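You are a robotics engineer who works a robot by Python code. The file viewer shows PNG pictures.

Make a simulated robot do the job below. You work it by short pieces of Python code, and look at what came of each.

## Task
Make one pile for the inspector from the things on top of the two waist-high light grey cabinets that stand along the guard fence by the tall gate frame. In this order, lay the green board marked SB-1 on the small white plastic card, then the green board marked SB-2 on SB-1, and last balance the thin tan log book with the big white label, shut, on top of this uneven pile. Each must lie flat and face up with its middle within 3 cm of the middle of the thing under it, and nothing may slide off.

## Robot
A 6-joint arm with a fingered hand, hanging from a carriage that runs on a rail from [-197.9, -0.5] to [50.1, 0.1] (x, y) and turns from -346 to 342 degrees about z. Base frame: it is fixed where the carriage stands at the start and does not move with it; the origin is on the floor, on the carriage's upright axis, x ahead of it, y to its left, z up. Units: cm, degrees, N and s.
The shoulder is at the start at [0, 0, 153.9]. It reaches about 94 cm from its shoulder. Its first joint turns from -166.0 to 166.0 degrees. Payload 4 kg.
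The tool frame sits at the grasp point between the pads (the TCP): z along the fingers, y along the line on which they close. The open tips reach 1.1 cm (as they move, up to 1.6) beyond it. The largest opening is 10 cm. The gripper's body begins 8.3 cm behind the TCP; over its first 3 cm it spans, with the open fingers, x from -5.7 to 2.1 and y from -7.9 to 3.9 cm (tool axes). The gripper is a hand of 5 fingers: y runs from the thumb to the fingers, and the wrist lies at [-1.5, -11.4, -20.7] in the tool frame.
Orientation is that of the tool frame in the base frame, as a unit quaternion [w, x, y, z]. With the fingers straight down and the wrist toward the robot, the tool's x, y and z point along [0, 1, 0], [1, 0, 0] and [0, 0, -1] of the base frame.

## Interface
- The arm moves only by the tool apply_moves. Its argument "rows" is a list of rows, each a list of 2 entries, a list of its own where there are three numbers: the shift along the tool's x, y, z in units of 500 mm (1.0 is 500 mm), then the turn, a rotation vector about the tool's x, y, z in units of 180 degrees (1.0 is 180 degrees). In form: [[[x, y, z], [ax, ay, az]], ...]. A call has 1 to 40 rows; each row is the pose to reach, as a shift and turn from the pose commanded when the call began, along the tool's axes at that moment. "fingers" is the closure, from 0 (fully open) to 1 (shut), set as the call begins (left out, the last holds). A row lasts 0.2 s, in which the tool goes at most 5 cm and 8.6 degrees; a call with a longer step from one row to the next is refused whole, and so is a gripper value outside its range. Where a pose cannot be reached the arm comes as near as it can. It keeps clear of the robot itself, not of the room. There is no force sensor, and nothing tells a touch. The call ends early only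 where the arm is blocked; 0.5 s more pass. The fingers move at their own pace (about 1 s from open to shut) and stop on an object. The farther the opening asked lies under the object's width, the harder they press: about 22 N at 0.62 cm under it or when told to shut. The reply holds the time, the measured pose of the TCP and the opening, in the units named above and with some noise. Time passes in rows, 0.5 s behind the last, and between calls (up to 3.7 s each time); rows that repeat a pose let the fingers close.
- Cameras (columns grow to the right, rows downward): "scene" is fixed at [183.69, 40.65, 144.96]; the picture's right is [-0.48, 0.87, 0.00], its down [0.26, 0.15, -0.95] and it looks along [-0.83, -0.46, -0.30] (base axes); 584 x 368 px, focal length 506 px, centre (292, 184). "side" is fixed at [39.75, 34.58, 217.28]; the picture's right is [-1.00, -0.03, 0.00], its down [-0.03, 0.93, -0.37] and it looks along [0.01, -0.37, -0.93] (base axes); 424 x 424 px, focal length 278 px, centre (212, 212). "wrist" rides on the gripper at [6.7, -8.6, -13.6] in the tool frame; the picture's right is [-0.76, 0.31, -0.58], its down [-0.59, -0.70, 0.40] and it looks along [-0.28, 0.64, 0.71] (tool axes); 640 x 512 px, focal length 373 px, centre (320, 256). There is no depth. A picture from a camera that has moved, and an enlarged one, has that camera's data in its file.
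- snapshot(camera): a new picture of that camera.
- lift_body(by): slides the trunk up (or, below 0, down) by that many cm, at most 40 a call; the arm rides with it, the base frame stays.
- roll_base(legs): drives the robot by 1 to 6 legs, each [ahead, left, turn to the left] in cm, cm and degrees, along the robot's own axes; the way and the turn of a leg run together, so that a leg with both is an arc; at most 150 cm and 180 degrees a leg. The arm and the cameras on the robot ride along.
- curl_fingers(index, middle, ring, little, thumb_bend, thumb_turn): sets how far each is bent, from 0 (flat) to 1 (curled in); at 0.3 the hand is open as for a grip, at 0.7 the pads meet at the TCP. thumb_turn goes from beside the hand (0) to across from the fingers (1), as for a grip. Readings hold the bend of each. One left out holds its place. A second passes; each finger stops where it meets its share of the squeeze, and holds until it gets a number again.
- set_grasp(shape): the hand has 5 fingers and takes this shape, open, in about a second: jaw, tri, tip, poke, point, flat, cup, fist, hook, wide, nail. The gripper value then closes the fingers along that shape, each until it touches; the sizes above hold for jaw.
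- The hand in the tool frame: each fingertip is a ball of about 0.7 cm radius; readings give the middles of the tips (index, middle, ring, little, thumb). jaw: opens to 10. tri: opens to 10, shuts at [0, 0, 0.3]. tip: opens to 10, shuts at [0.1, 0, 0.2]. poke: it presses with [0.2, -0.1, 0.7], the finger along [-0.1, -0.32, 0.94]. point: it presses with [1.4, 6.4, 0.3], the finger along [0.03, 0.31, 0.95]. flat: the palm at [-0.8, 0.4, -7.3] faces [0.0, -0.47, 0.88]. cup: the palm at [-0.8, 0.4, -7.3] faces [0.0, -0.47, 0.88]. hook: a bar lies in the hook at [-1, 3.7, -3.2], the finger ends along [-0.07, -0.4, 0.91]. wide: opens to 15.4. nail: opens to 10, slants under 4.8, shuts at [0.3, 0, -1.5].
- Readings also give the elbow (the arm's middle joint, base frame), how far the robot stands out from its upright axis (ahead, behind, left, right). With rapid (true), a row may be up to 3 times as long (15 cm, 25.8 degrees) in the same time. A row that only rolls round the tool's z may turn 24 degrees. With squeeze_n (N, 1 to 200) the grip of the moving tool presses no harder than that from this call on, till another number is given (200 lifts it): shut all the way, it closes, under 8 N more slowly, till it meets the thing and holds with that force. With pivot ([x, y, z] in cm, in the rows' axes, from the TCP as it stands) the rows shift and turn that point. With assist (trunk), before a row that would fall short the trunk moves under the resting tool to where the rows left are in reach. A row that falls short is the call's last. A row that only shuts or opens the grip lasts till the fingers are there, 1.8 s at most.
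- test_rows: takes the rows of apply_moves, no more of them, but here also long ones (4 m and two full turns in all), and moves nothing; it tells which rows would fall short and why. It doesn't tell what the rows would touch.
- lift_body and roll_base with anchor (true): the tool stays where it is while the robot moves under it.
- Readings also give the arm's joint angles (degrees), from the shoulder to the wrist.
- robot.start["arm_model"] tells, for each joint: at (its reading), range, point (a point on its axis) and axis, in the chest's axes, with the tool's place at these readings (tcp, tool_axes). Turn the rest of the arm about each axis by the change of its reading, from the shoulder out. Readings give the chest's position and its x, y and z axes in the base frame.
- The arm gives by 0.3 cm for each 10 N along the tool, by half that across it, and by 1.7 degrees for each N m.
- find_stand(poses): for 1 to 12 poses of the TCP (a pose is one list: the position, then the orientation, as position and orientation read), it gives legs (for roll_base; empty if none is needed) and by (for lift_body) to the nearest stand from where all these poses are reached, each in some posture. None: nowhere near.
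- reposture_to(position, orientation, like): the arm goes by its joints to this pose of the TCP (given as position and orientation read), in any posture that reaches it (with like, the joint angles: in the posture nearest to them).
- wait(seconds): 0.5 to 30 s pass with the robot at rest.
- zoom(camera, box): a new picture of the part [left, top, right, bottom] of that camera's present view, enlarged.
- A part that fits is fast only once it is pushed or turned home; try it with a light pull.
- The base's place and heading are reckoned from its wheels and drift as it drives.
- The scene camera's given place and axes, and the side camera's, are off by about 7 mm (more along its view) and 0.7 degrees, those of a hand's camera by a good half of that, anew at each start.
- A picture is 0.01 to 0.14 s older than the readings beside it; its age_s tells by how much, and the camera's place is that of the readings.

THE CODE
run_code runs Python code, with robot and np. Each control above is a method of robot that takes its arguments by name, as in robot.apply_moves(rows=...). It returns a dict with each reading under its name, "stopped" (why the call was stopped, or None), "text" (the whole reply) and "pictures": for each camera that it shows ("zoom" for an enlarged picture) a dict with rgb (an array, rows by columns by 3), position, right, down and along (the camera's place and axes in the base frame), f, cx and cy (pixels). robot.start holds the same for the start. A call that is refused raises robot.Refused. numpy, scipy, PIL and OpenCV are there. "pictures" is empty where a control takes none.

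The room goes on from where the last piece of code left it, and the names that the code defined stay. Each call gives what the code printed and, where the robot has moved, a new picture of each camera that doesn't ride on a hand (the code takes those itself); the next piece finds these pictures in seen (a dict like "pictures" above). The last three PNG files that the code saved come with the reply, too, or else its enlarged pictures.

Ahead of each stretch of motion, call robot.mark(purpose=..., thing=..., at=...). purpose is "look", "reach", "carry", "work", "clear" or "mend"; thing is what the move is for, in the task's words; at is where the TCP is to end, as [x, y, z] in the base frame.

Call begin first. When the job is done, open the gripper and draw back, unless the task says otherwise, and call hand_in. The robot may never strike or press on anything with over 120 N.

Request:
begin()

```text
The code runs in /workdir/runs/start0.
t: 0.0
position: [33.7, -33.86, 98.18]
orientation: [0.0, 0.706, 0.708, -0.001]
gripper_width: 10.0
shape: jaw
bend: [0.3, 0.3, 0.3, 0.3, 0.3, 0.98]
fingertips: [[0.55, 5.51, 0.04], [-1.12, 5.71, 0.37], [-2.74, 5.62, -0.03], [-4.31, 5.31, -2.05], [-0.07, -5.8, 0.31]]
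joint angles: [68.3, 16.7, 0.0, 80.1, -77.2, -55.0, 11.0]
elbow: [5.32, -13.08, 119.32]
trunk travel left (down, up): [-49.2, 10.8]
robot x, y, heading: [-0.03, -0.25, -0.1]
stands out: [40.9, 9.4, 9.4, 41.4]
chest position: [0.0, -0.01, 153.98]
chest axes: [[1.0, 0.0, 0.0], [0.0, 1.0, 0.0], [0.0, 0.0, 1.0]]
at 0 s; pictures: scene, side
```

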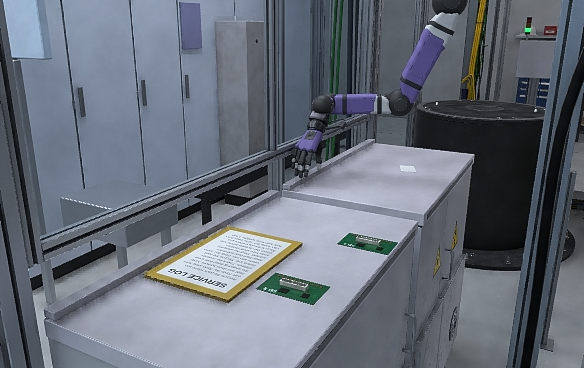

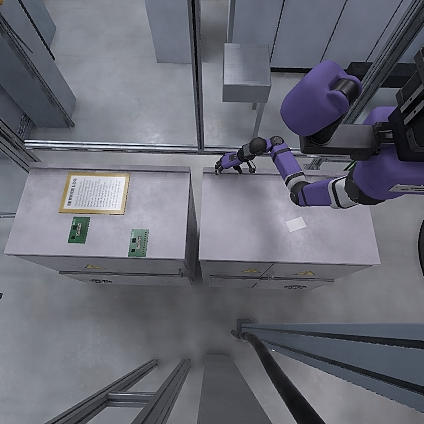

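```python
import json
from PIL import Image
s=robot.start
for k,v in s.items():
    if k not in('pictures',): print(k, v)
for c,p in s['pictures'].items():
    print(c,{k:v for k,v in p.items() if k!='rgb'})
z1=robot.zoom(camera='scene',box=[240,215,420,325])
z2=robot.zoom(camera='side',box=[50,160,170,280])
z3=robot.zoom(camera='scene',box=[130,210,320,320])
for n,z in zip('abc',(z1,z2,z3)):
    p=z['pictures']['zoom']; print({k:v for k,v in p.items() if k!='rgb'}, p['rgb'].shape)
    Image.fromarray(p['rgb']).save(n+'.png')
```

```text
stopped None
text t: 0.0
position: [33.7, -33.86, 98.18]
orientation: [0.0, 0.706, 0.708, -0.001]
gripper_width: 10.0
shape: jaw
bend: [0.3, 0.3, 0.3, 0.3, 0.3, 0.98]
fingertips: [[0.55, 5.51, 0.04], [-1.12, 5.71, 0.37], [-2.74, 5.62, -0.03], [-4.31, 5.31, -2.05], [-0.07, -5.8, 0.31]]
joint angles: [68.3, 16.7, 0.0, 80.1, -77.2, -55.0, 11.0]
elbow: [5.32, -13.08, 119.32]
trunk travel left (down, up): [-49.2, 10.8]
robot x, y, heading: [-0.03, -0.25, -0.1]
stands out: [40.9, 9.4, 9.4, 41.4]
chest position: [0.0, -0.01, 153.98]
chest axes: [[1.0, 0.0, 0.0], [0.0, 1.0, 0.0], [0.0, 0.0, 1.0]]
t 0.0
position [33.7, -33.86, 98.18]
orientation [0.0, 0.706, 0.708, -0.001]
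gripper_width 10.0
shape jaw
bend [0.3, 0.3, 0.3, 0.3, 0.3, 0.98]
fingertips [[0.55, 5.51, 0.04], [-1.12, 5.71, 0.37], [-2.74, 5.62, -0.03], [-4.31, 5.31, -2.05], [-0.07, -5.8, 0.31]]
joint angles [68.3, 16.7, 0.0, 80.1, -77.2, -55.0, 11.0]
elbow [5.32, -13.08, 119.32]
trunk travel left (down, up) [-49.2, 10.8]
robot x, y, heading [-0.03, -0.25, -0.1]
stands out [40.9, 9.4, 9.4, 41.4]
chest position [0.0, -0.01, 153.98]
chest axes [[1.0, 0.0, 0.0], [0.0, 1.0, 0.0], [0.0, 0.0, 1.0]]
arm_model {'at': [68.25, 16.69, 0.0, 80.07, -77.15, -55.02, 10.99], 'range': [[-164.0, 164.0], [-66.0, 124.0], [0.0, 0.0], [2.0, 147.0], [-84.0, 84.0], [-115.0, 115.0], [-172.0, 172.0]], 'point': [[0.0, 0.0, 10.28], [0.0, 0.0, 0.0], [1.19, -2.97, -10.66], [5.28, -13.24, -34.47], [14.63, -36.68, -35.26], [22.35, -35.46, -35.06], [26.56, -35.46, -40.65]], 'axis': [[0.0, 0.0, -1.0], [-0.9288, -0.3705, 0.0], [0.0, 0.0, 0.0], [-0.9288, -0.3705, 0.0], [0.0436, -0.1093, -0.9931], [0.1522, -0.9817, 0.1147], [0.6018, 0.0, -0.7987]], 'slides': [False, False, False, False, False, False, False], 'tcp': [33.77, -33.96, -55.75], 'tool_axes': [[0.0, 1.0, 0.0], [1.0, 0.0, 0.0], [0.0, 0.0, -1.0]]}
scene {'position': array([183.69,  40.65, 144.96]), 'right': array([-0.4848,  0.8746,  0.    ]), 'down': array([ 0.2647,  0.1467, -0.9531]), 'along': array([-0.8336, -0.462 , -0.3026]), 'f': 505.5, 'cx': 292.0, 'cy': 184.0, 'age_s': 0.076}
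wrist {'position': array([ 25.18, -27.19, 111.75]), 'right': array([ 0.3071, -0.7572,  0.5764]), 'down': array([-0.7033, -0.5886, -0.3985]), 'along': array([ 0.6411, -0.283 , -0.7134]), 'f': 372.9, 'cx': 320.0, 'cy': 256.0, 'age_s': 0.083}
side {'position': array([ 39.75,  34.58, 217.28]), 'right': array([-0.9996, -0.029 ,  0.    ]), 'down': array([-0.027 ,  0.929 , -0.3691]), 'along': array([ 0.0107, -0.369 , -0.9294]), 'f': 277.6, 'cx': 212.0, 'cy': 212.0, 'age_s': 0.076}
{'position': array([183.69,  40.65, 144.96]), 'right': array([-0.4848,  0.8746,  0.    ]), 'down': array([ 0.2647,  0.1467, -0.9531]), 'along': array([-0.8336, -0.462 , -0.3026]), 'f': 1640.2, 'cx': 168.7, 'cy': -95.0, 'age_s': 0.076} (368, 584, 3)
{'position': array([ 39.75,  34.58, 217.28]), 'right': array([-0.9996, -0.029 ,  0.    ]), 'down': array([-0.027 ,  0.929 , -0.3691]), 'along': array([ 0.0107, -0.369 , -0.9294]), 'f': 980.8, 'cx': 572.4, 'cy': 183.7, 'age_s': 0.076} (424, 424, 3)
{'position': array([183.69,  40.65, 144.96]), 'right': array([-0.4848,  0.8746,  0.    ]), 'down': array([ 0.2647,  0.1467, -0.9531]), 'along': array([-0.8336, -0.462 , -0.3026]), 'f': 1553.9, 'cx': 497.9, 'cy': -65.0, 'age_s': 0.076} (368, 584, 3)
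at 0 s; pictures: a.png, b.png, c.png
```

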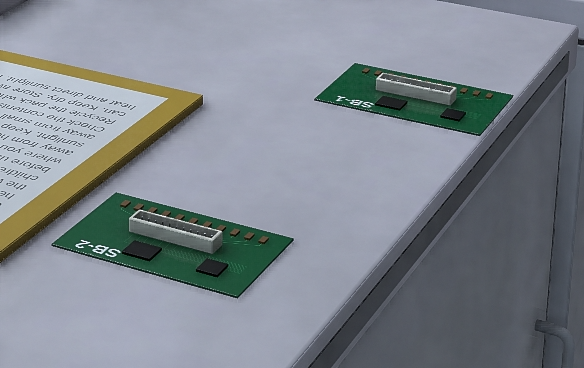

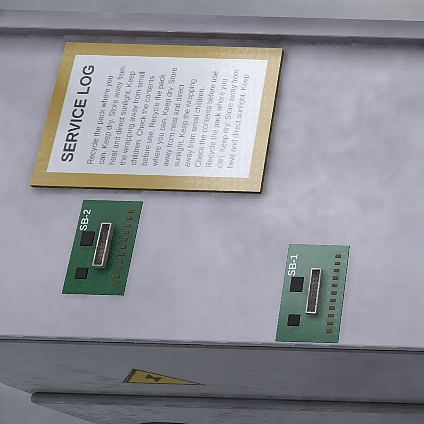

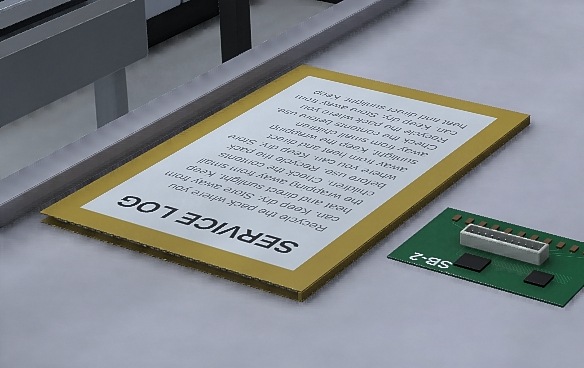

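```python
Z={}
def zoom(cam,box,name,scale=2):
    z=robot.zoom(camera=cam,box=box)['pictures']['zoom']
    Z[name]=z
    im=Image.fromarray(z['rgb']); im=im.resize((im.width*scale,im.height*scale),Image.BICUBIC); im.save(name+'.png')
    return z
zoom('scene',[322,215,419,276],'s_b1')
zoom('scene',[245,258,342,319],'s_b2')
zoom('scene',[360,138,457,199],'s_card')
```

```text
at 0 s; pictures: s_b1.png, s_b2.png, s_card.png
```

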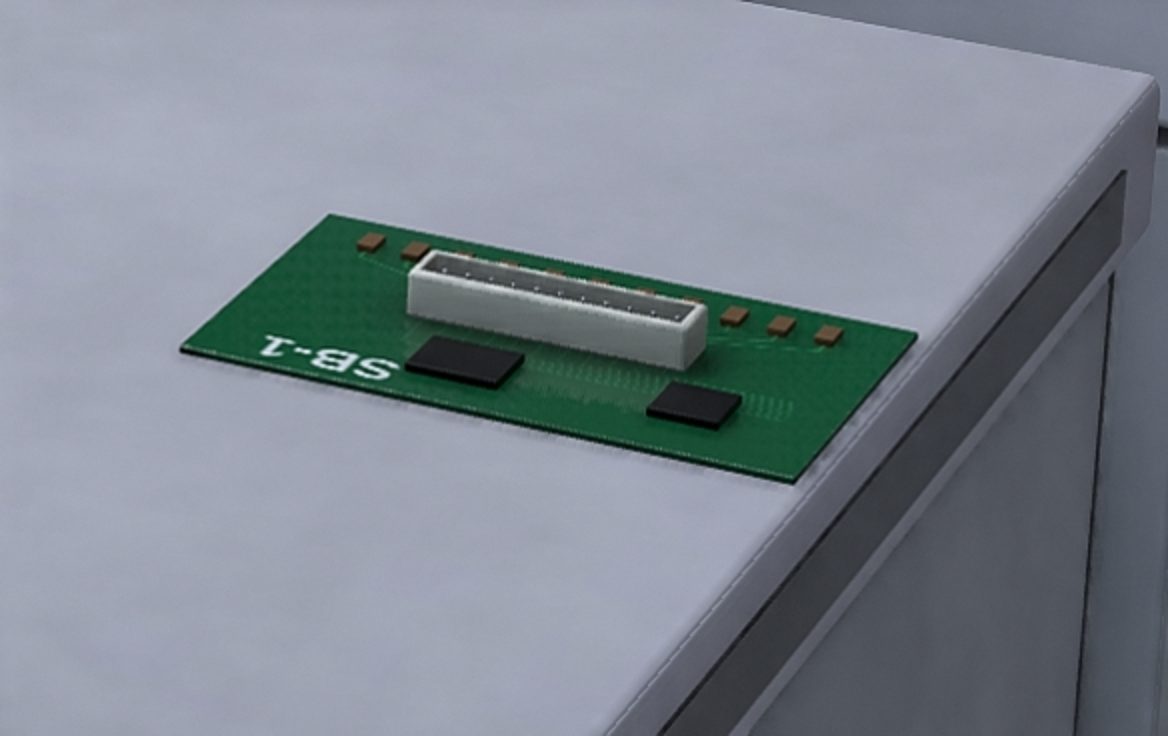

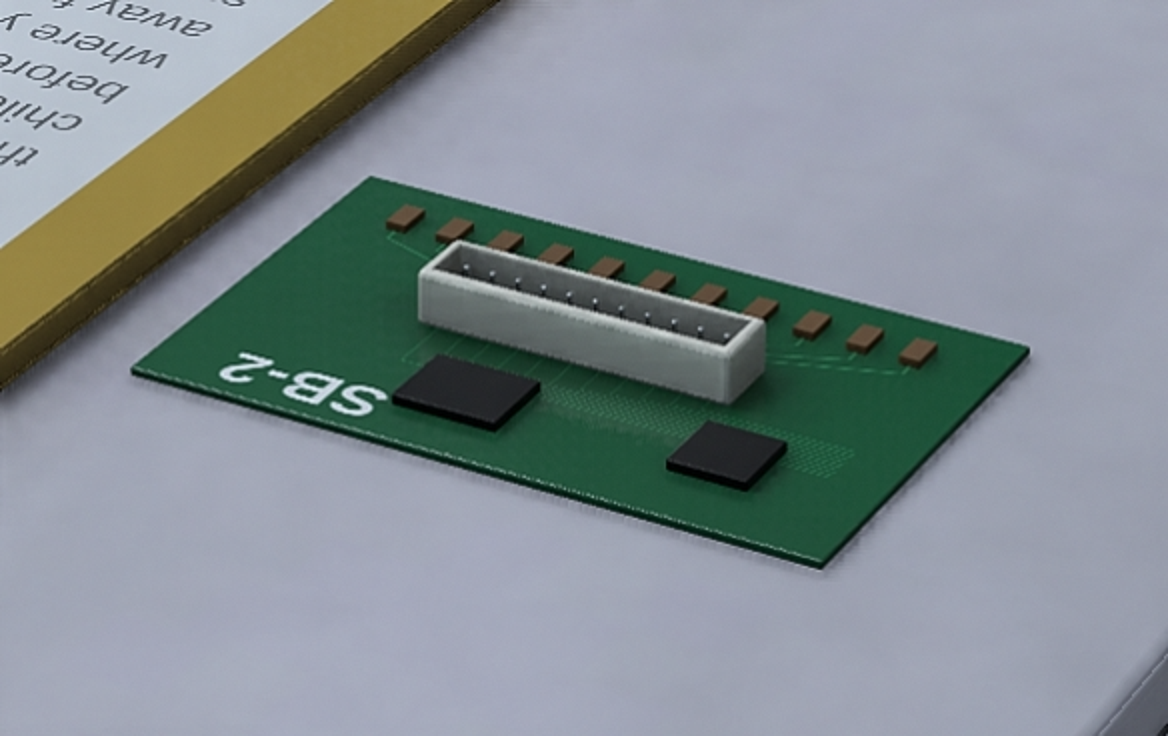

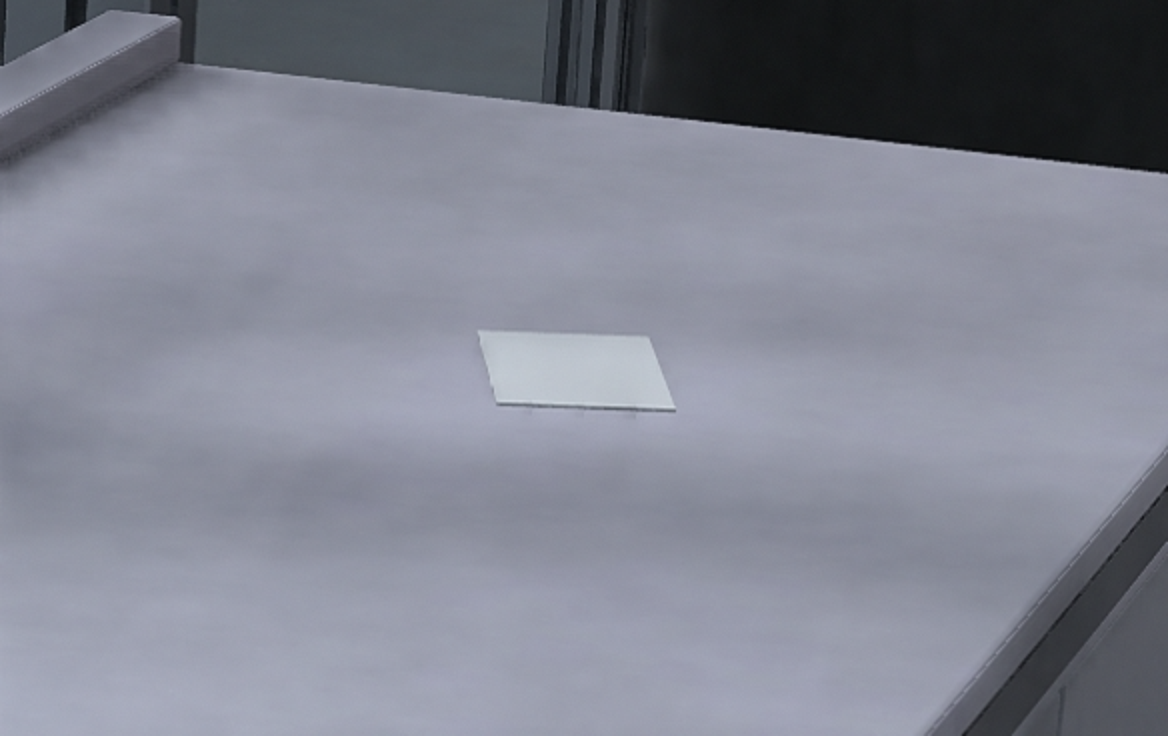

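```python
zoom('side',[104,208,174,278],'d_b1')
zoom('side',[44,194,114,264],'d_b2')
zoom('side',[260,190,330,260],'d_card')
```

```text
at 0 s; pictures: d_b1.png, d_b2.png, d_card.png
```

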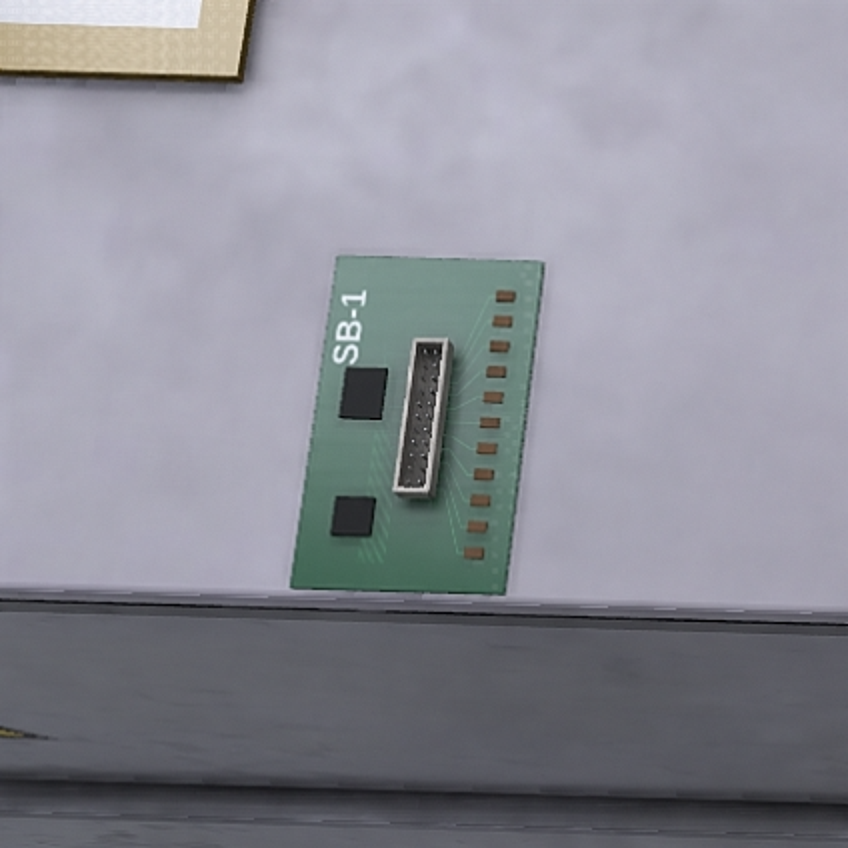

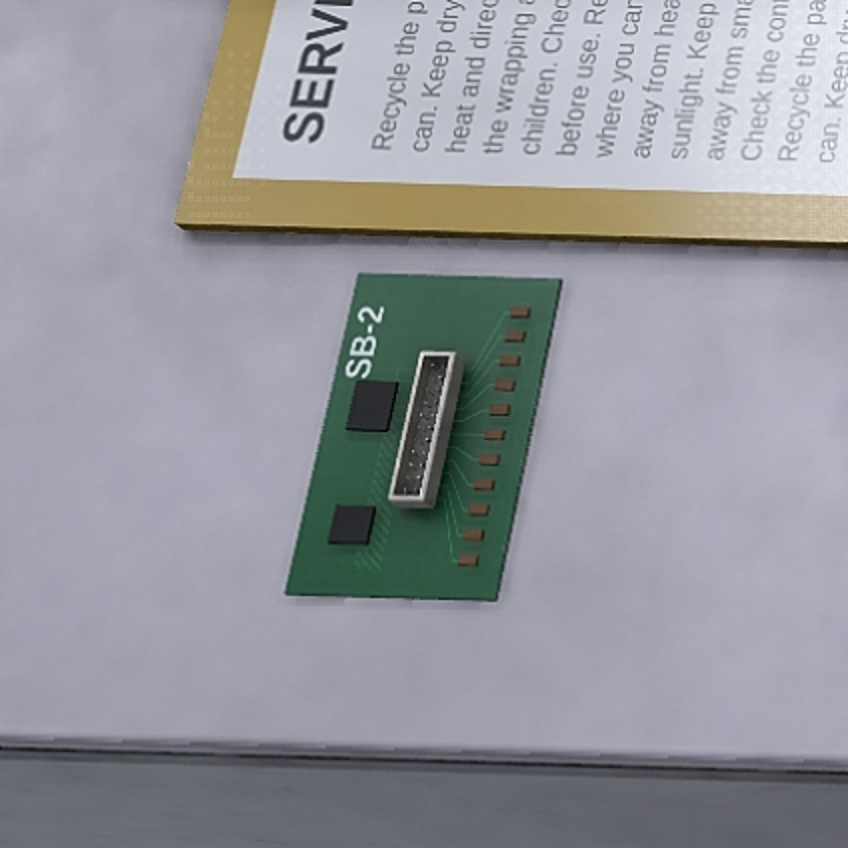

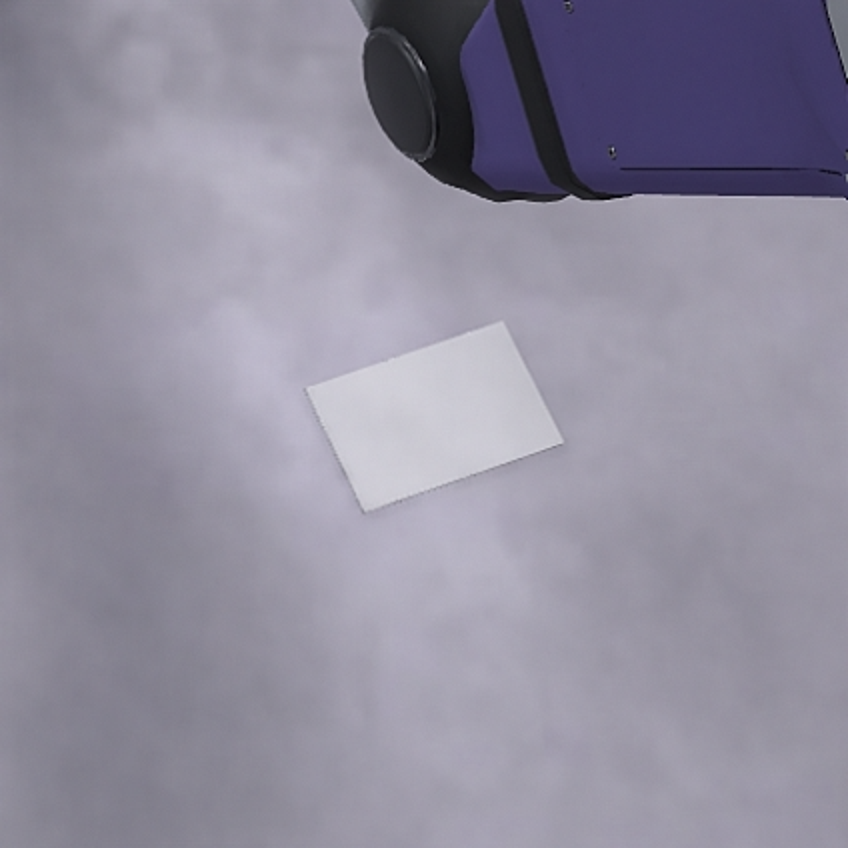

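```python
def ray(p,u,v,sc=1):
    u=u/sc; v=v/sc
    d=np.array(p['along'])+np.array(p['right'])*(u-p['cx'])/p['f']+np.array(p['down'])*(v-p['cy'])/p['f']
    return np.array(p['position'],float), d/np.linalg.norm(d)
def tri(*rays):
    A=np.zeros((3,3));b=np.zeros(3)
    for o,d in rays:
        M=np.eye(3)-np.outer(d,d);A+=M;b+=M@o
    x=np.linalg.solve(A,b)
    return x,[round(float(np.linalg.norm(np.cross(x-o,d))),2) for o,d in rays]
def onz(r,z):
    o,d=r; return o+d*(z-o[2])/d[2]
def proj(p,X):
    d=np.array(X)-p['position']
    return np.array([p['cx']+p['f']*(d@p['right'])/(d@p['along']),p['cy']+p['f']*(d@p['down'])/(d@p['along'])])
np.set_printoptions(precision=2,suppress=True)
OBS={
'b1':(('s_b1',[(181,348),(330,214),(918,333),(794,479)]),('d_b1',[(337,255),(543,261),(505,594),(291,588)])),
'b1c':(('s_b1',[(408,271),(431,251),(707,303),(686,326)]),('d_b1',[(414,338),(449,339),(431,493),(394,492)])),
'b2':(('s_b2',[(132,369),(371,177),(1030,347),(822,564)]),('d_b2',[(359,273),(561,279),(496,600),(286,594)])),
'b2c':(('s_b2',[(418,271),(456,240),(766,319),(729,352)]),('d_b2',[(421,351),(456,352),(425,502),(388,501)])),
'card':(('s_card',[(497,402),(478,331),(648,336),(676,408)]),('d_card',[(305,388),(503,321),(564,441),(364,512)])),
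}
for k,((a,pa),(b,pb)) in OBS.items():
    P=[]
    for x,y in zip(pa,pb):
        X,e=tri(ray(Z[a],*x,2),ray(Z[b],*y,2));P.append(X);print(k,X,e)
    P=np.array(P);print(' mid',P.mean(0),[round(np.linalg.norm(P[i]-P[i-1]),2) for i in range(4)])
zoom('scene',[135,215,315,325],'s_book')
zoom('side',[50,155,140,245],'d_book')
Image.fromarray(robot.start['pictures']['wrist']['rgb']).save('w.png')
```

```text
b1 [78.54 -4.96 93.29] [0.01, 0.01]
b1 [70.55 -4.99 93.25] [0.04, 0.04]
b1 [70.49  8.03 93.27] [0.06, 0.06]
b1 [78.48  8.07 93.33] [0.04, 0.04]
 mid [74.51  1.54 93.29] [np.float64(13.03), np.float64(7.98), np.float64(13.02), np.float64(7.98)]
b1c [74.86 -1.47 94.3 ] [0.06, 0.06]
b1c [73.54 -1.49 94.25] [0.06, 0.06]
b1c [73.45  4.51 94.32] [0.08, 0.08]
b1c [74.83  4.53 94.36] [0.07, 0.07]
 mid [74.17  1.52 94.31] [np.float64(6.0), np.float64(1.32), np.float64(5.99), np.float64(1.37)]
b2 [107.02 -10.28  93.49] [0.04, 0.04]
b2 [ 99.06 -10.3   93.45] [0.02, 0.02]
b2 [99.02  2.73 93.51] [0.03, 0.03]
b2 [107.     2.76  93.54] [0.05, 0.05]
 mid [103.02  -3.77  93.5 ] [np.float64(13.04), np.float64(7.96), np.float64(13.02), np.float64(7.98)]
b2c [103.38  -6.78  94.53] [0.03, 0.03]
b2c [102.05  -6.8   94.49] [0.03, 0.03]
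b2c [102.    -0.77  94.53] [0.0, 0.0]
b2c [103.38  -0.76  94.59] [0.0, 0.0]
 mid [102.7   -3.78  94.53] [np.float64(6.03), np.float64(1.34), np.float64(6.03), np.float64(1.39)]
card [  6.2  -11.06  92.56] [0.24, 0.24]
card [ -1.88 -14.19  92.44] [0.26, 0.26]
card [-3.8  -9.2  92.49] [0.26, 0.26]
card [ 4.27 -6.01 92.59] [0.25, 0.25]
 mid [  1.2  -10.12  92.52] [np.float64(5.41), np.float64(8.67), np.float64(5.35), np.float64(8.68)]
at 0 s; pictures: s_book.png, d_book.png, w.png
```

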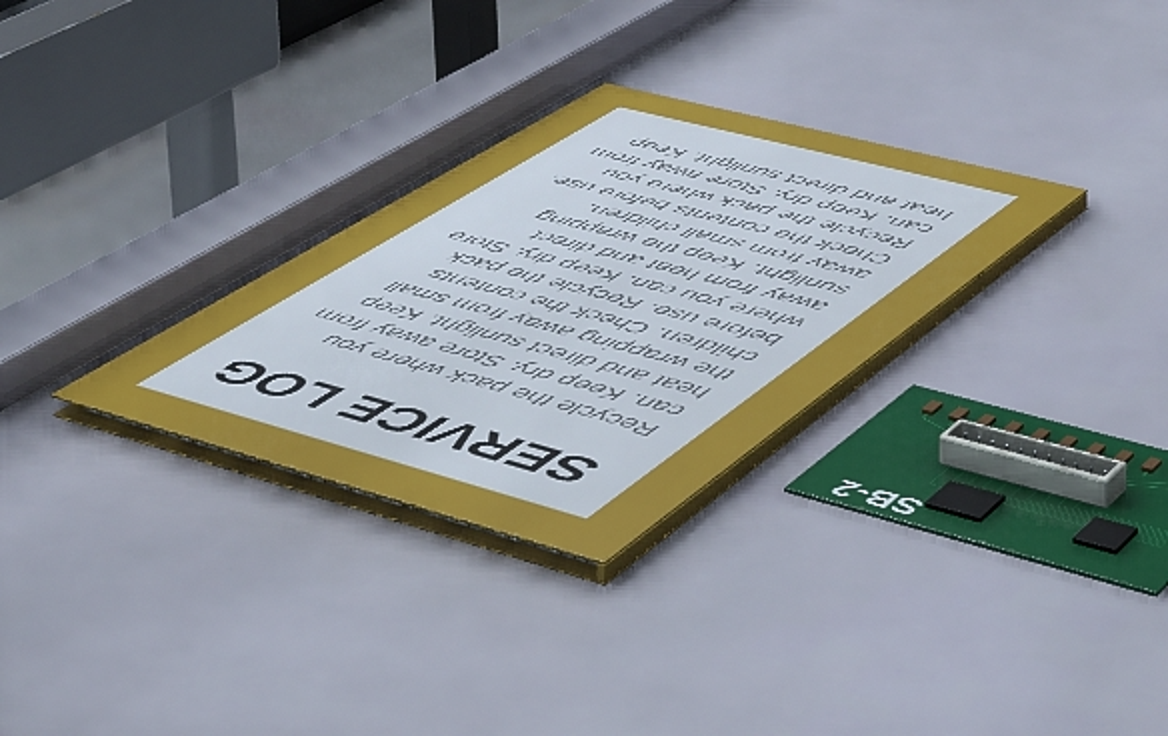

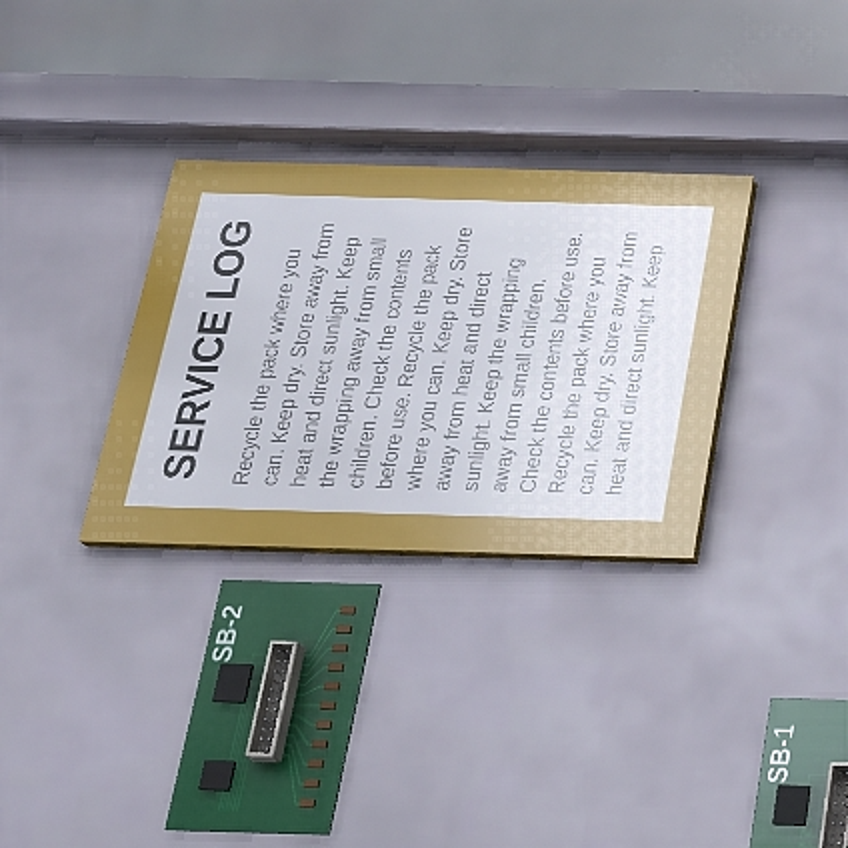

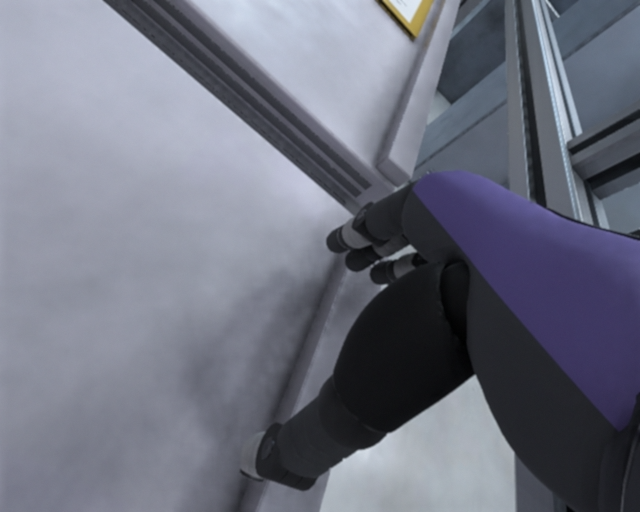

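```python
O2={
'book':(('s_book',[(52,397),(607,83),(1087,190),(604,564)]),('d_book',[(176,159),(752,176),(694,558),(80,541)])),
'label':(('s_book',[(136,385),(622,108),(1018,197),(587,518)]),('d_book',[(202,193),(713,207),(663,521),(125,505)])),
}
for k,((a,pa),(b,pb)) in O2.items():
    P=[]
    for x,y in zip(pa,pb):
        X,e=tri(ray(Z[a],*x,2),ray(Z[b],*y,2));P.append(X);print(k,X,e)
    P=np.array(P);print(' mid',P.mean(0),[round(np.linalg.norm(P[i]-P[i-1]),2) for i in range(4)])
OBS.update(O2)
zoom('scene',[260,110,480,250],'s_cab')
zoom('side',[160,130,310,280],'d_cab')
zoom('scene',[200,270,260,308],'s_bk')
```

```text
book [114.4  -34.08  94.01] [0.04, 0.04]
book [ 83.36 -34.09  93.9 ] [0.04, 0.04]
book [ 83.24 -12.06  93.92] [0.03, 0.03]
book [114.34 -11.93  94.13] [0.05, 0.05]
 mid [ 98.84 -23.04  93.99] [np.float64(22.16), np.float64(31.03), np.float64(22.03), np.float64(31.1)]
label [112.55 -32.08  94.08] [0.02, 0.02]
label [ 85.17 -32.11  93.9 ] [0.01, 0.01]
label [ 85.1  -14.01  93.95] [0.02, 0.02]
label [112.47 -13.92  94.18] [0.06, 0.06]
 mid [ 98.82 -23.03  94.03] [np.float64(18.17), np.float64(27.39), np.float64(18.1), np.float64(27.38)]
at 0 s; pictures: s_cab.png, d_cab.png, s_bk.png
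```

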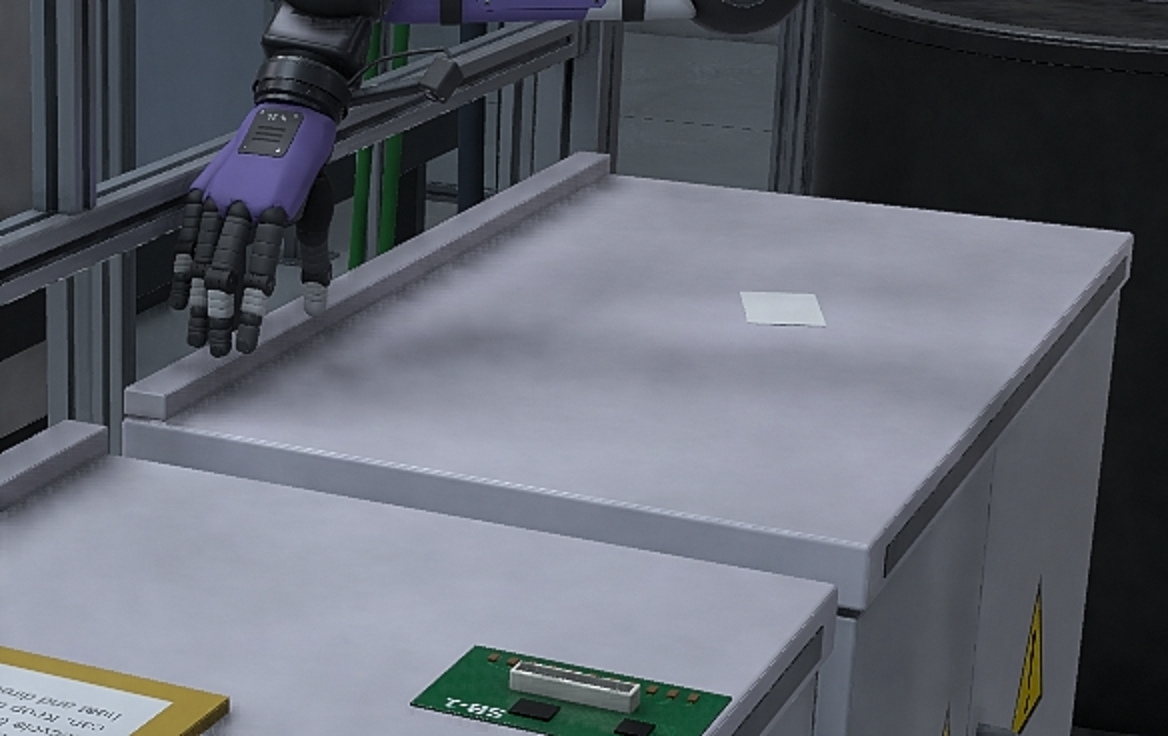

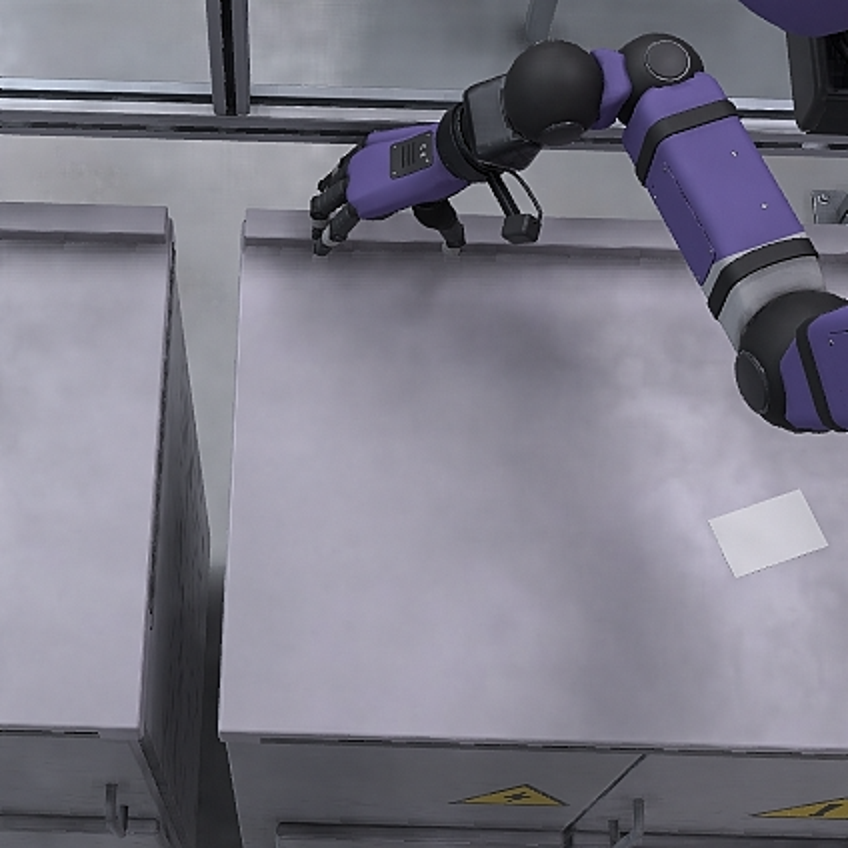

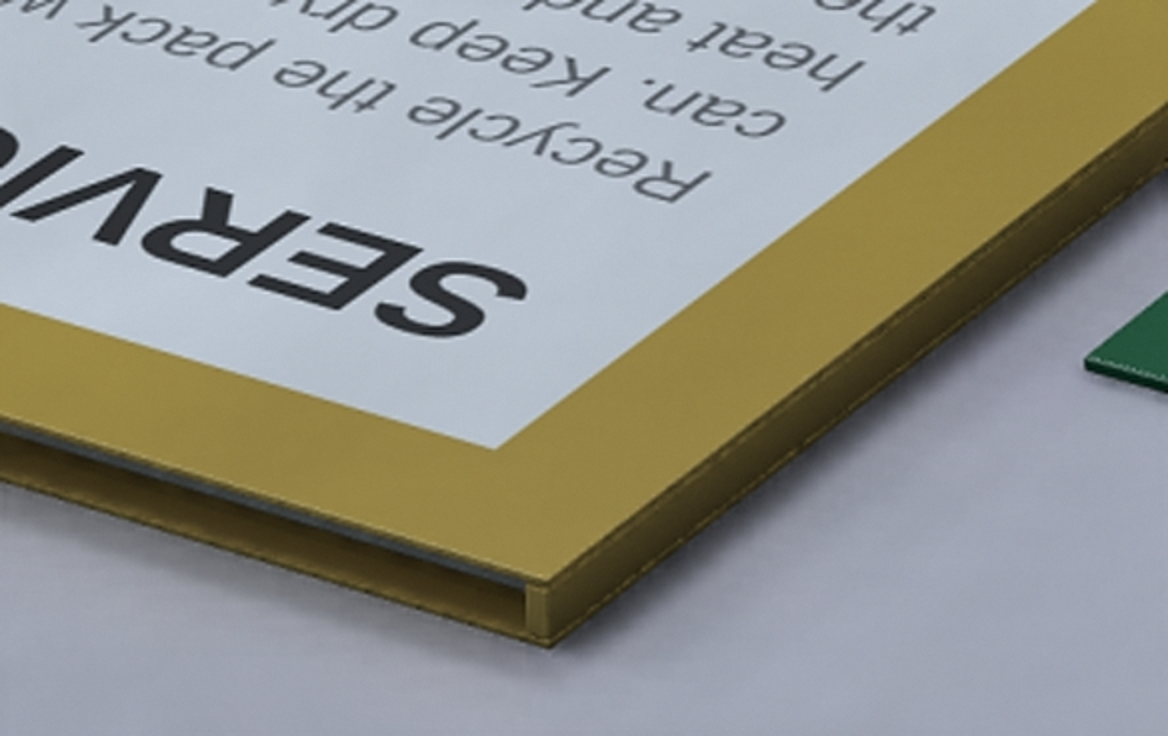

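```python
zoom('scene',[262,115,362,185],'s_hand')
zoom('side',[205,125,275,195],'d_hand')
zoom('side',[0,0,424,424],'d_all',3)
```

```text
at 0 s; pictures: s_hand.png, d_hand.png, d_all.png
```

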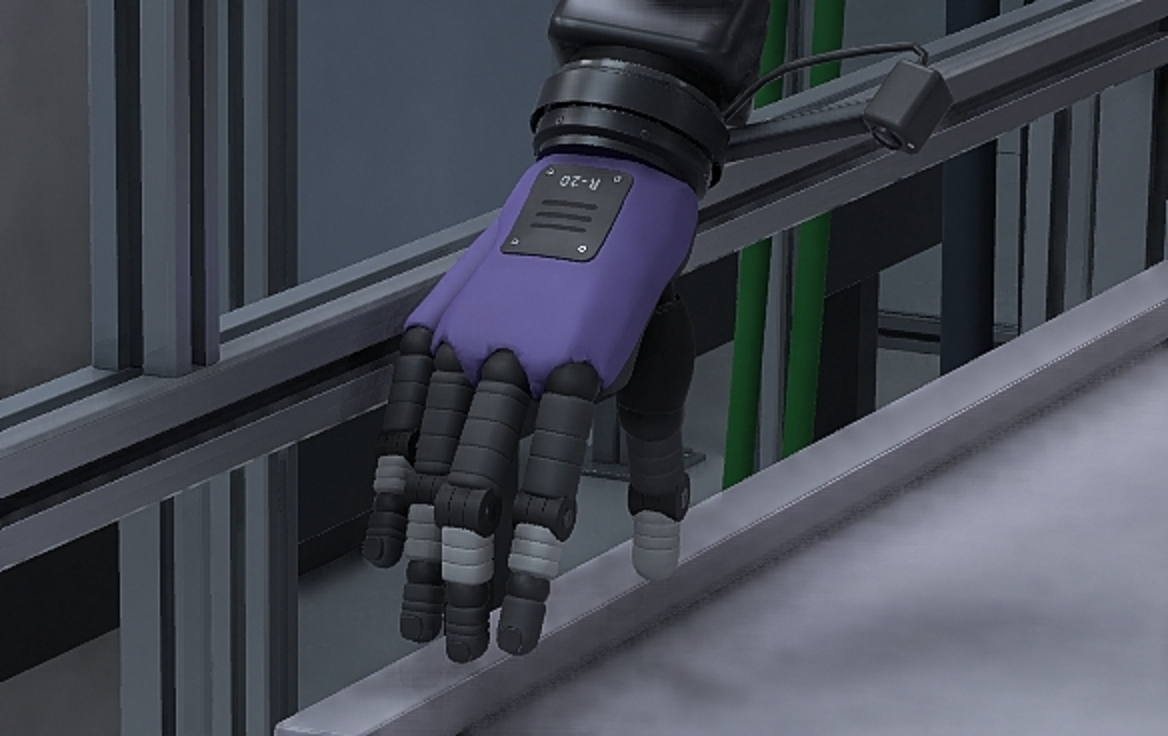

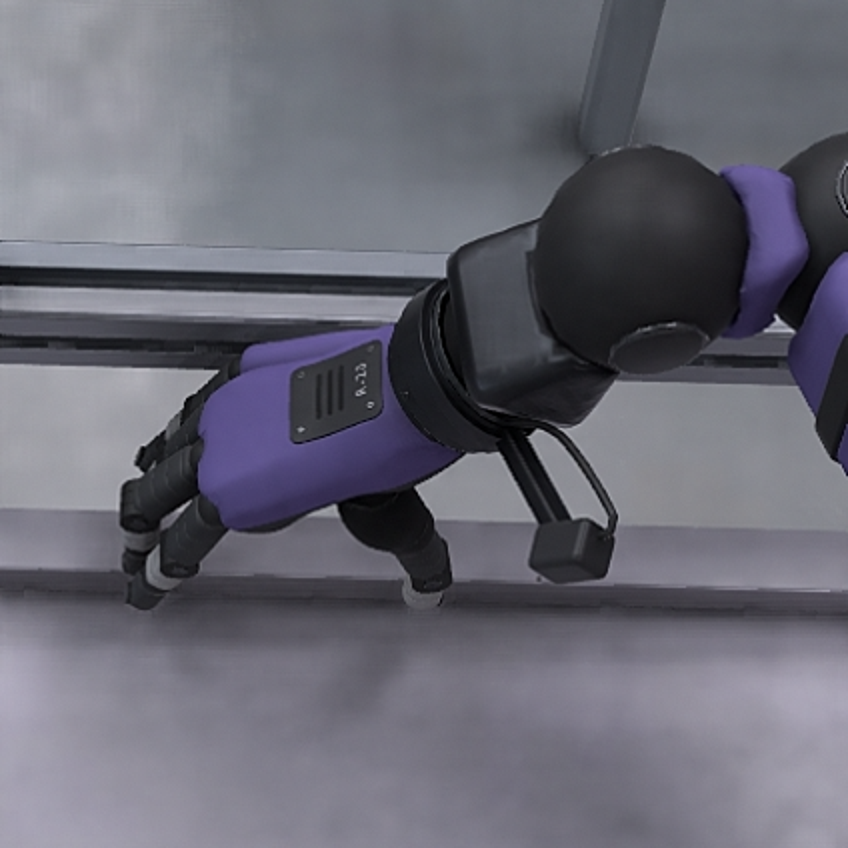

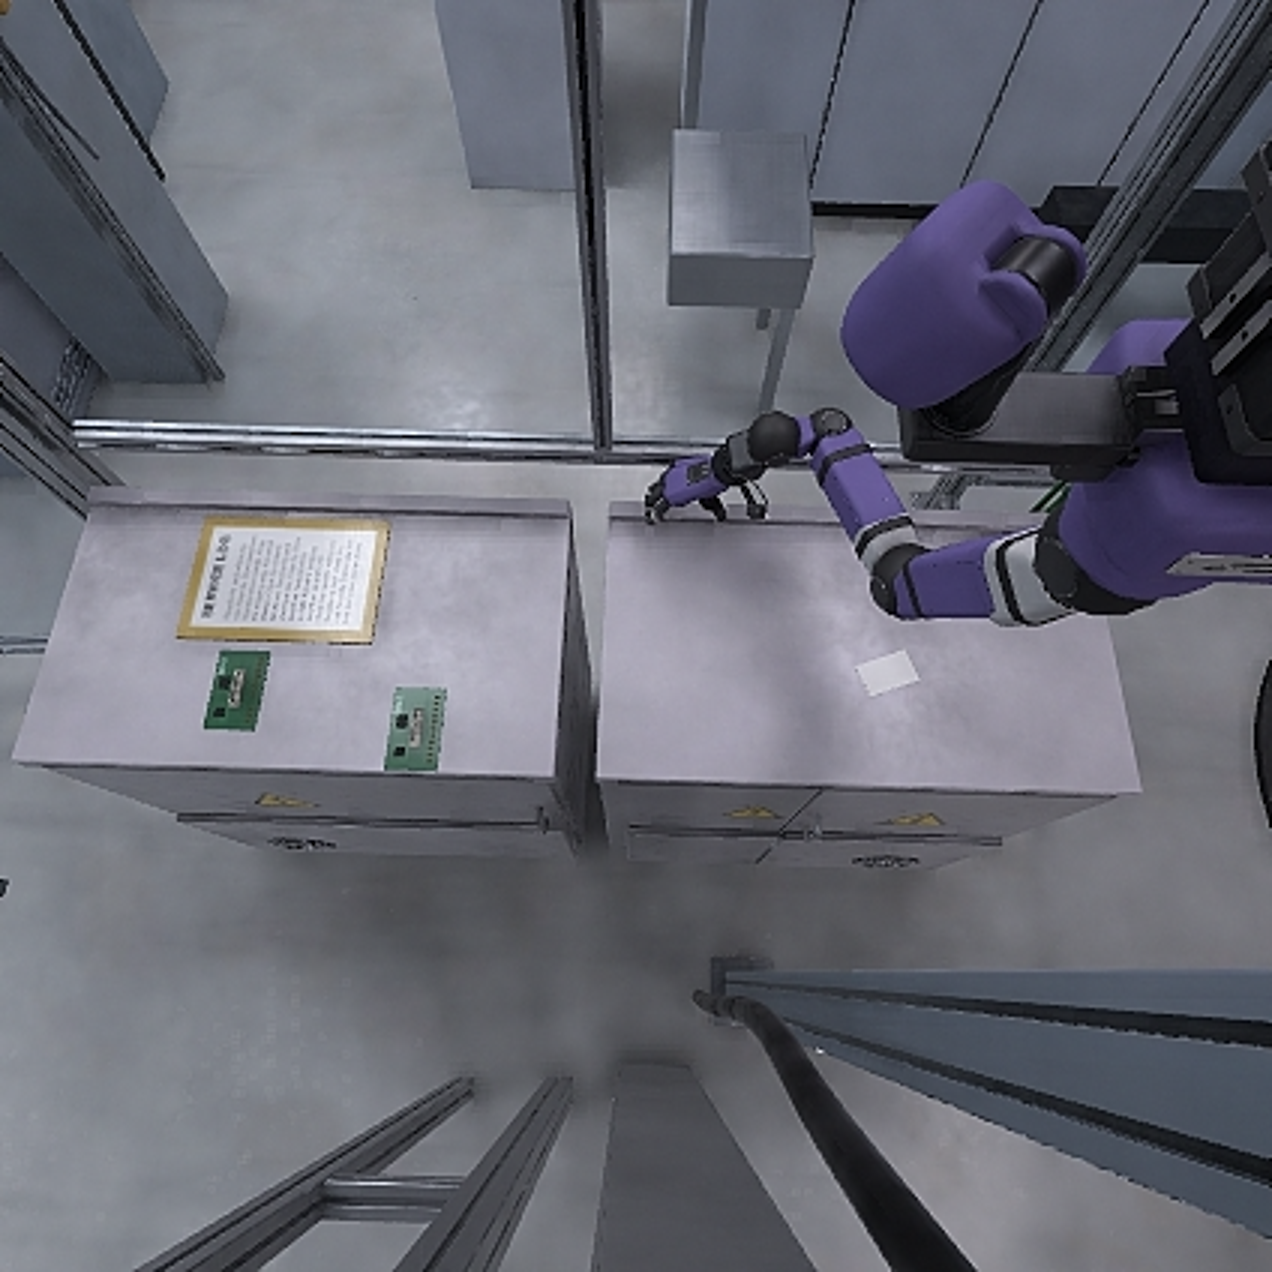

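```python
from scipy.spatial.transform import Rotation as Rot
from scipy.optimize import least_squares
from PIL import ImageDraw
def q2R(q): return Rot.from_quat([q[1],q[2],q[3],q[0]]).as_matrix()
def R2q(R):
    q=Rot.from_matrix(R).as_quat(); return [float(q[3]),float(q[0]),float(q[1]),float(q[2])]
S0=robot.start
p0=np.array(S0['position']);R0=q2R(S0['orientation'])
def tool(X,p=p0,R=R0): return R.T@(np.array(X)-p)
H={'idx':((517,635),(139,596)),'mid':((466,641),(132,563)),'lit':((383,548),(146,456)),'thumb':((656,558),(423,592)),
'iMCP':((572,380),(215,510)),'iPIP':((546,515),(178,560)),'iDIP':((527,585),(153,585)),'mPIP':((470,510),(140,510)),'tIP':((660,497),(432,572)),
'sc1':((617,180),(371,405)),'sc2':((550,172),(371,349)),'sc3':((583,249),(301,430)),'sc4':((514,242),(301,375)),'cam':((884,133),(555,562))}
for k,(a,b) in H.items():
    X,e=tri(ray(Z['s_hand'],*a,2),ray(Z['d_hand'],*b,2));print(k,X,tool(X),e)
C={'A_front_r':((833,588),(139,729)),'B_front_l':((868,547),(219,731)),'B_lip_l':((165,394),(245,237)),'A_lip_r':((107,427),(167,234))}
for k,(a,b) in C.items():
    X,e=tri(ray(Z['s_cab'],*a,2),ray(Z['d_cab'],*b,2));print(k,X,e)
for k,uv,z in [('A fl',(14,761),93.5),('A bl',(90,503),95),('B fr',(1139,791),92.3),('post1',(725,968),0),('post2',(725,1000),0),('cable',(700,997),0),('g',(622,1065),0),('g',(690,1065),0),('l',(565,1080),0),('l',(465,1080),0)]:
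    print(k,onz(ray(Z['d_all'],*uv,3),z))
AM=S0['arm_model']
JA=[np.array(a,float) for a in AM['axis']];JP=[np.array(a,float) for a in AM['point']];J0=np.array(AM['at']);JR=np.array(AM['range'])
IDX=[0,1,3,4,5,6]
def fk(q,chest=(0,0,153.98),head=0,pts=False):
    R=np.eye(3);t=np.zeros(3);out=[]
    for i in IDX:
        out.append(R@JP[i]+t)
        Ri=Rot.from_rotvec(JA[i]/np.linalg.norm(JA[i])*np.radians(q[i]-J0[i])).as_matrix()
        t=t+R@(JP[i]-Ri@JP[i]);R=R@Ri
    Rh=Rot.from_euler('z',head,degrees=True).as_matrix();c=np.array(chest)
    p=Rh@(R@np.array(AM['tcp'])+t)+c; Rt=Rh@R@np.array(AM['tool_axes']).T
    if pts: return p,Rt,np.array([Rh@o+c for o in out])
    return p,Rt
print(fk(J0,pts=True))
print(fk(np.zeros(7),pts=True))
```

```text
idx [ 39.56 -33.83  96.39] [0.02 5.87 1.78] [0.19, 0.19]
mid [ 39.88 -35.53  96.05] [-1.68  6.18  2.13] [0.16, 0.16]
lit [ 39.39 -38.94  98.61] [-5.1   5.68 -0.43] [0.04, 0.04]
thumb [ 27.9  -34.61  95.95] [-0.73 -5.8   2.24] [0.19, 0.19]
iMCP [ 36.74 -33.36 104.16] [ 0.48  3.03 -5.99] [0.23, 0.23]
iPIP [ 38.07 -33.54 100.  ] [ 0.3   4.37 -1.83] [0.25, 0.25]
iDIP [ 39.04 -33.64  97.89] [0.2  5.34 0.29] [0.3, 0.3]
mPIP [ 39.62 -35.53 100.31] [-1.69  5.91 -2.13] [0.18, 0.18]
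tIP [ 27.75 -34.48  98.01] [-0.6  -5.95  0.18] [0.29, 0.29]
sc1 [ 31.1  -34.75 109.51] [ -0.9   -2.62 -11.32] [0.14, 0.14]
sc2 [ 31.09 -37.2  109.52] [ -3.34  -2.63 -11.33] [0.14, 0.14]
sc3 [ 33.6  -34.7  107.71] [-0.86 -0.11 -9.53] [0.13, 0.13]
sc4 [ 33.62 -37.19 107.67] [-3.34 -0.1  -9.49] [0.14, 0.14]
cam [ 24.56 -27.97 110.45] [  5.9   -9.14 -12.27] [0.39, 0.39]
A_front_r [52.97  8.09 92.59] [0.21, 0.21]
B_front_l [46.54  8.15 92.76] [0.16, 0.16]
B_lip_l [ 46.23 -35.99  94.56] [0.19, 0.19]
A_lip_r [ 53.21 -36.12  94.43] [0.15, 0.15]
A fl [134.42   8.45  93.5 ]
A bl [133.92 -35.43  95.  ]
B fr [-35.14   7.83  92.3 ]
post1 [18.18 34.23  0.  ]
post2 [18.25 41.34  0.  ]
cable [24.23 40.86  0.  ]
g [42.39 55.94  0.  ]
g [26.55 55.48  0.  ]
l [55.48 59.42  0.  ]
l [78.64 60.09  0.  ]
(array([ 33.77, -33.96,  98.23]), array([[ 0.,  1.,  0.],
       [ 1.,  0.,  0.],
       [ 0.,  0., -1.]]), array([[  0.  ,   0.  , 164.26],
       [  0.  ,   0.  , 153.98],
       [  5.28, -13.24, 119.51],
       [ 14.63, -36.68, 118.72],
       [ 22.35, -35.46, 118.92],
       [ 26.56, -35.46, 113.33]]))
(array([-3.34,  1.5 , 60.69]), array([[ 0. ,  0.8, -0.6],
       [ 1. ,  0. ,  0. ],
       [ 0. , -0.6, -0.8]]), array([[  0.  ,   0.  , 164.26],
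       [  0.  ,   0.  , 153.98],
       [  3.75,  -0.  , 116.87],
       [ -0.  ,  -0.  ,  91.9 ],
       [ -0.01,  -0.  ,  84.08],
       [ -0.01,  -0.  ,  77.08]]))
at 0 s; pictures: none, as the robot has not moved
```

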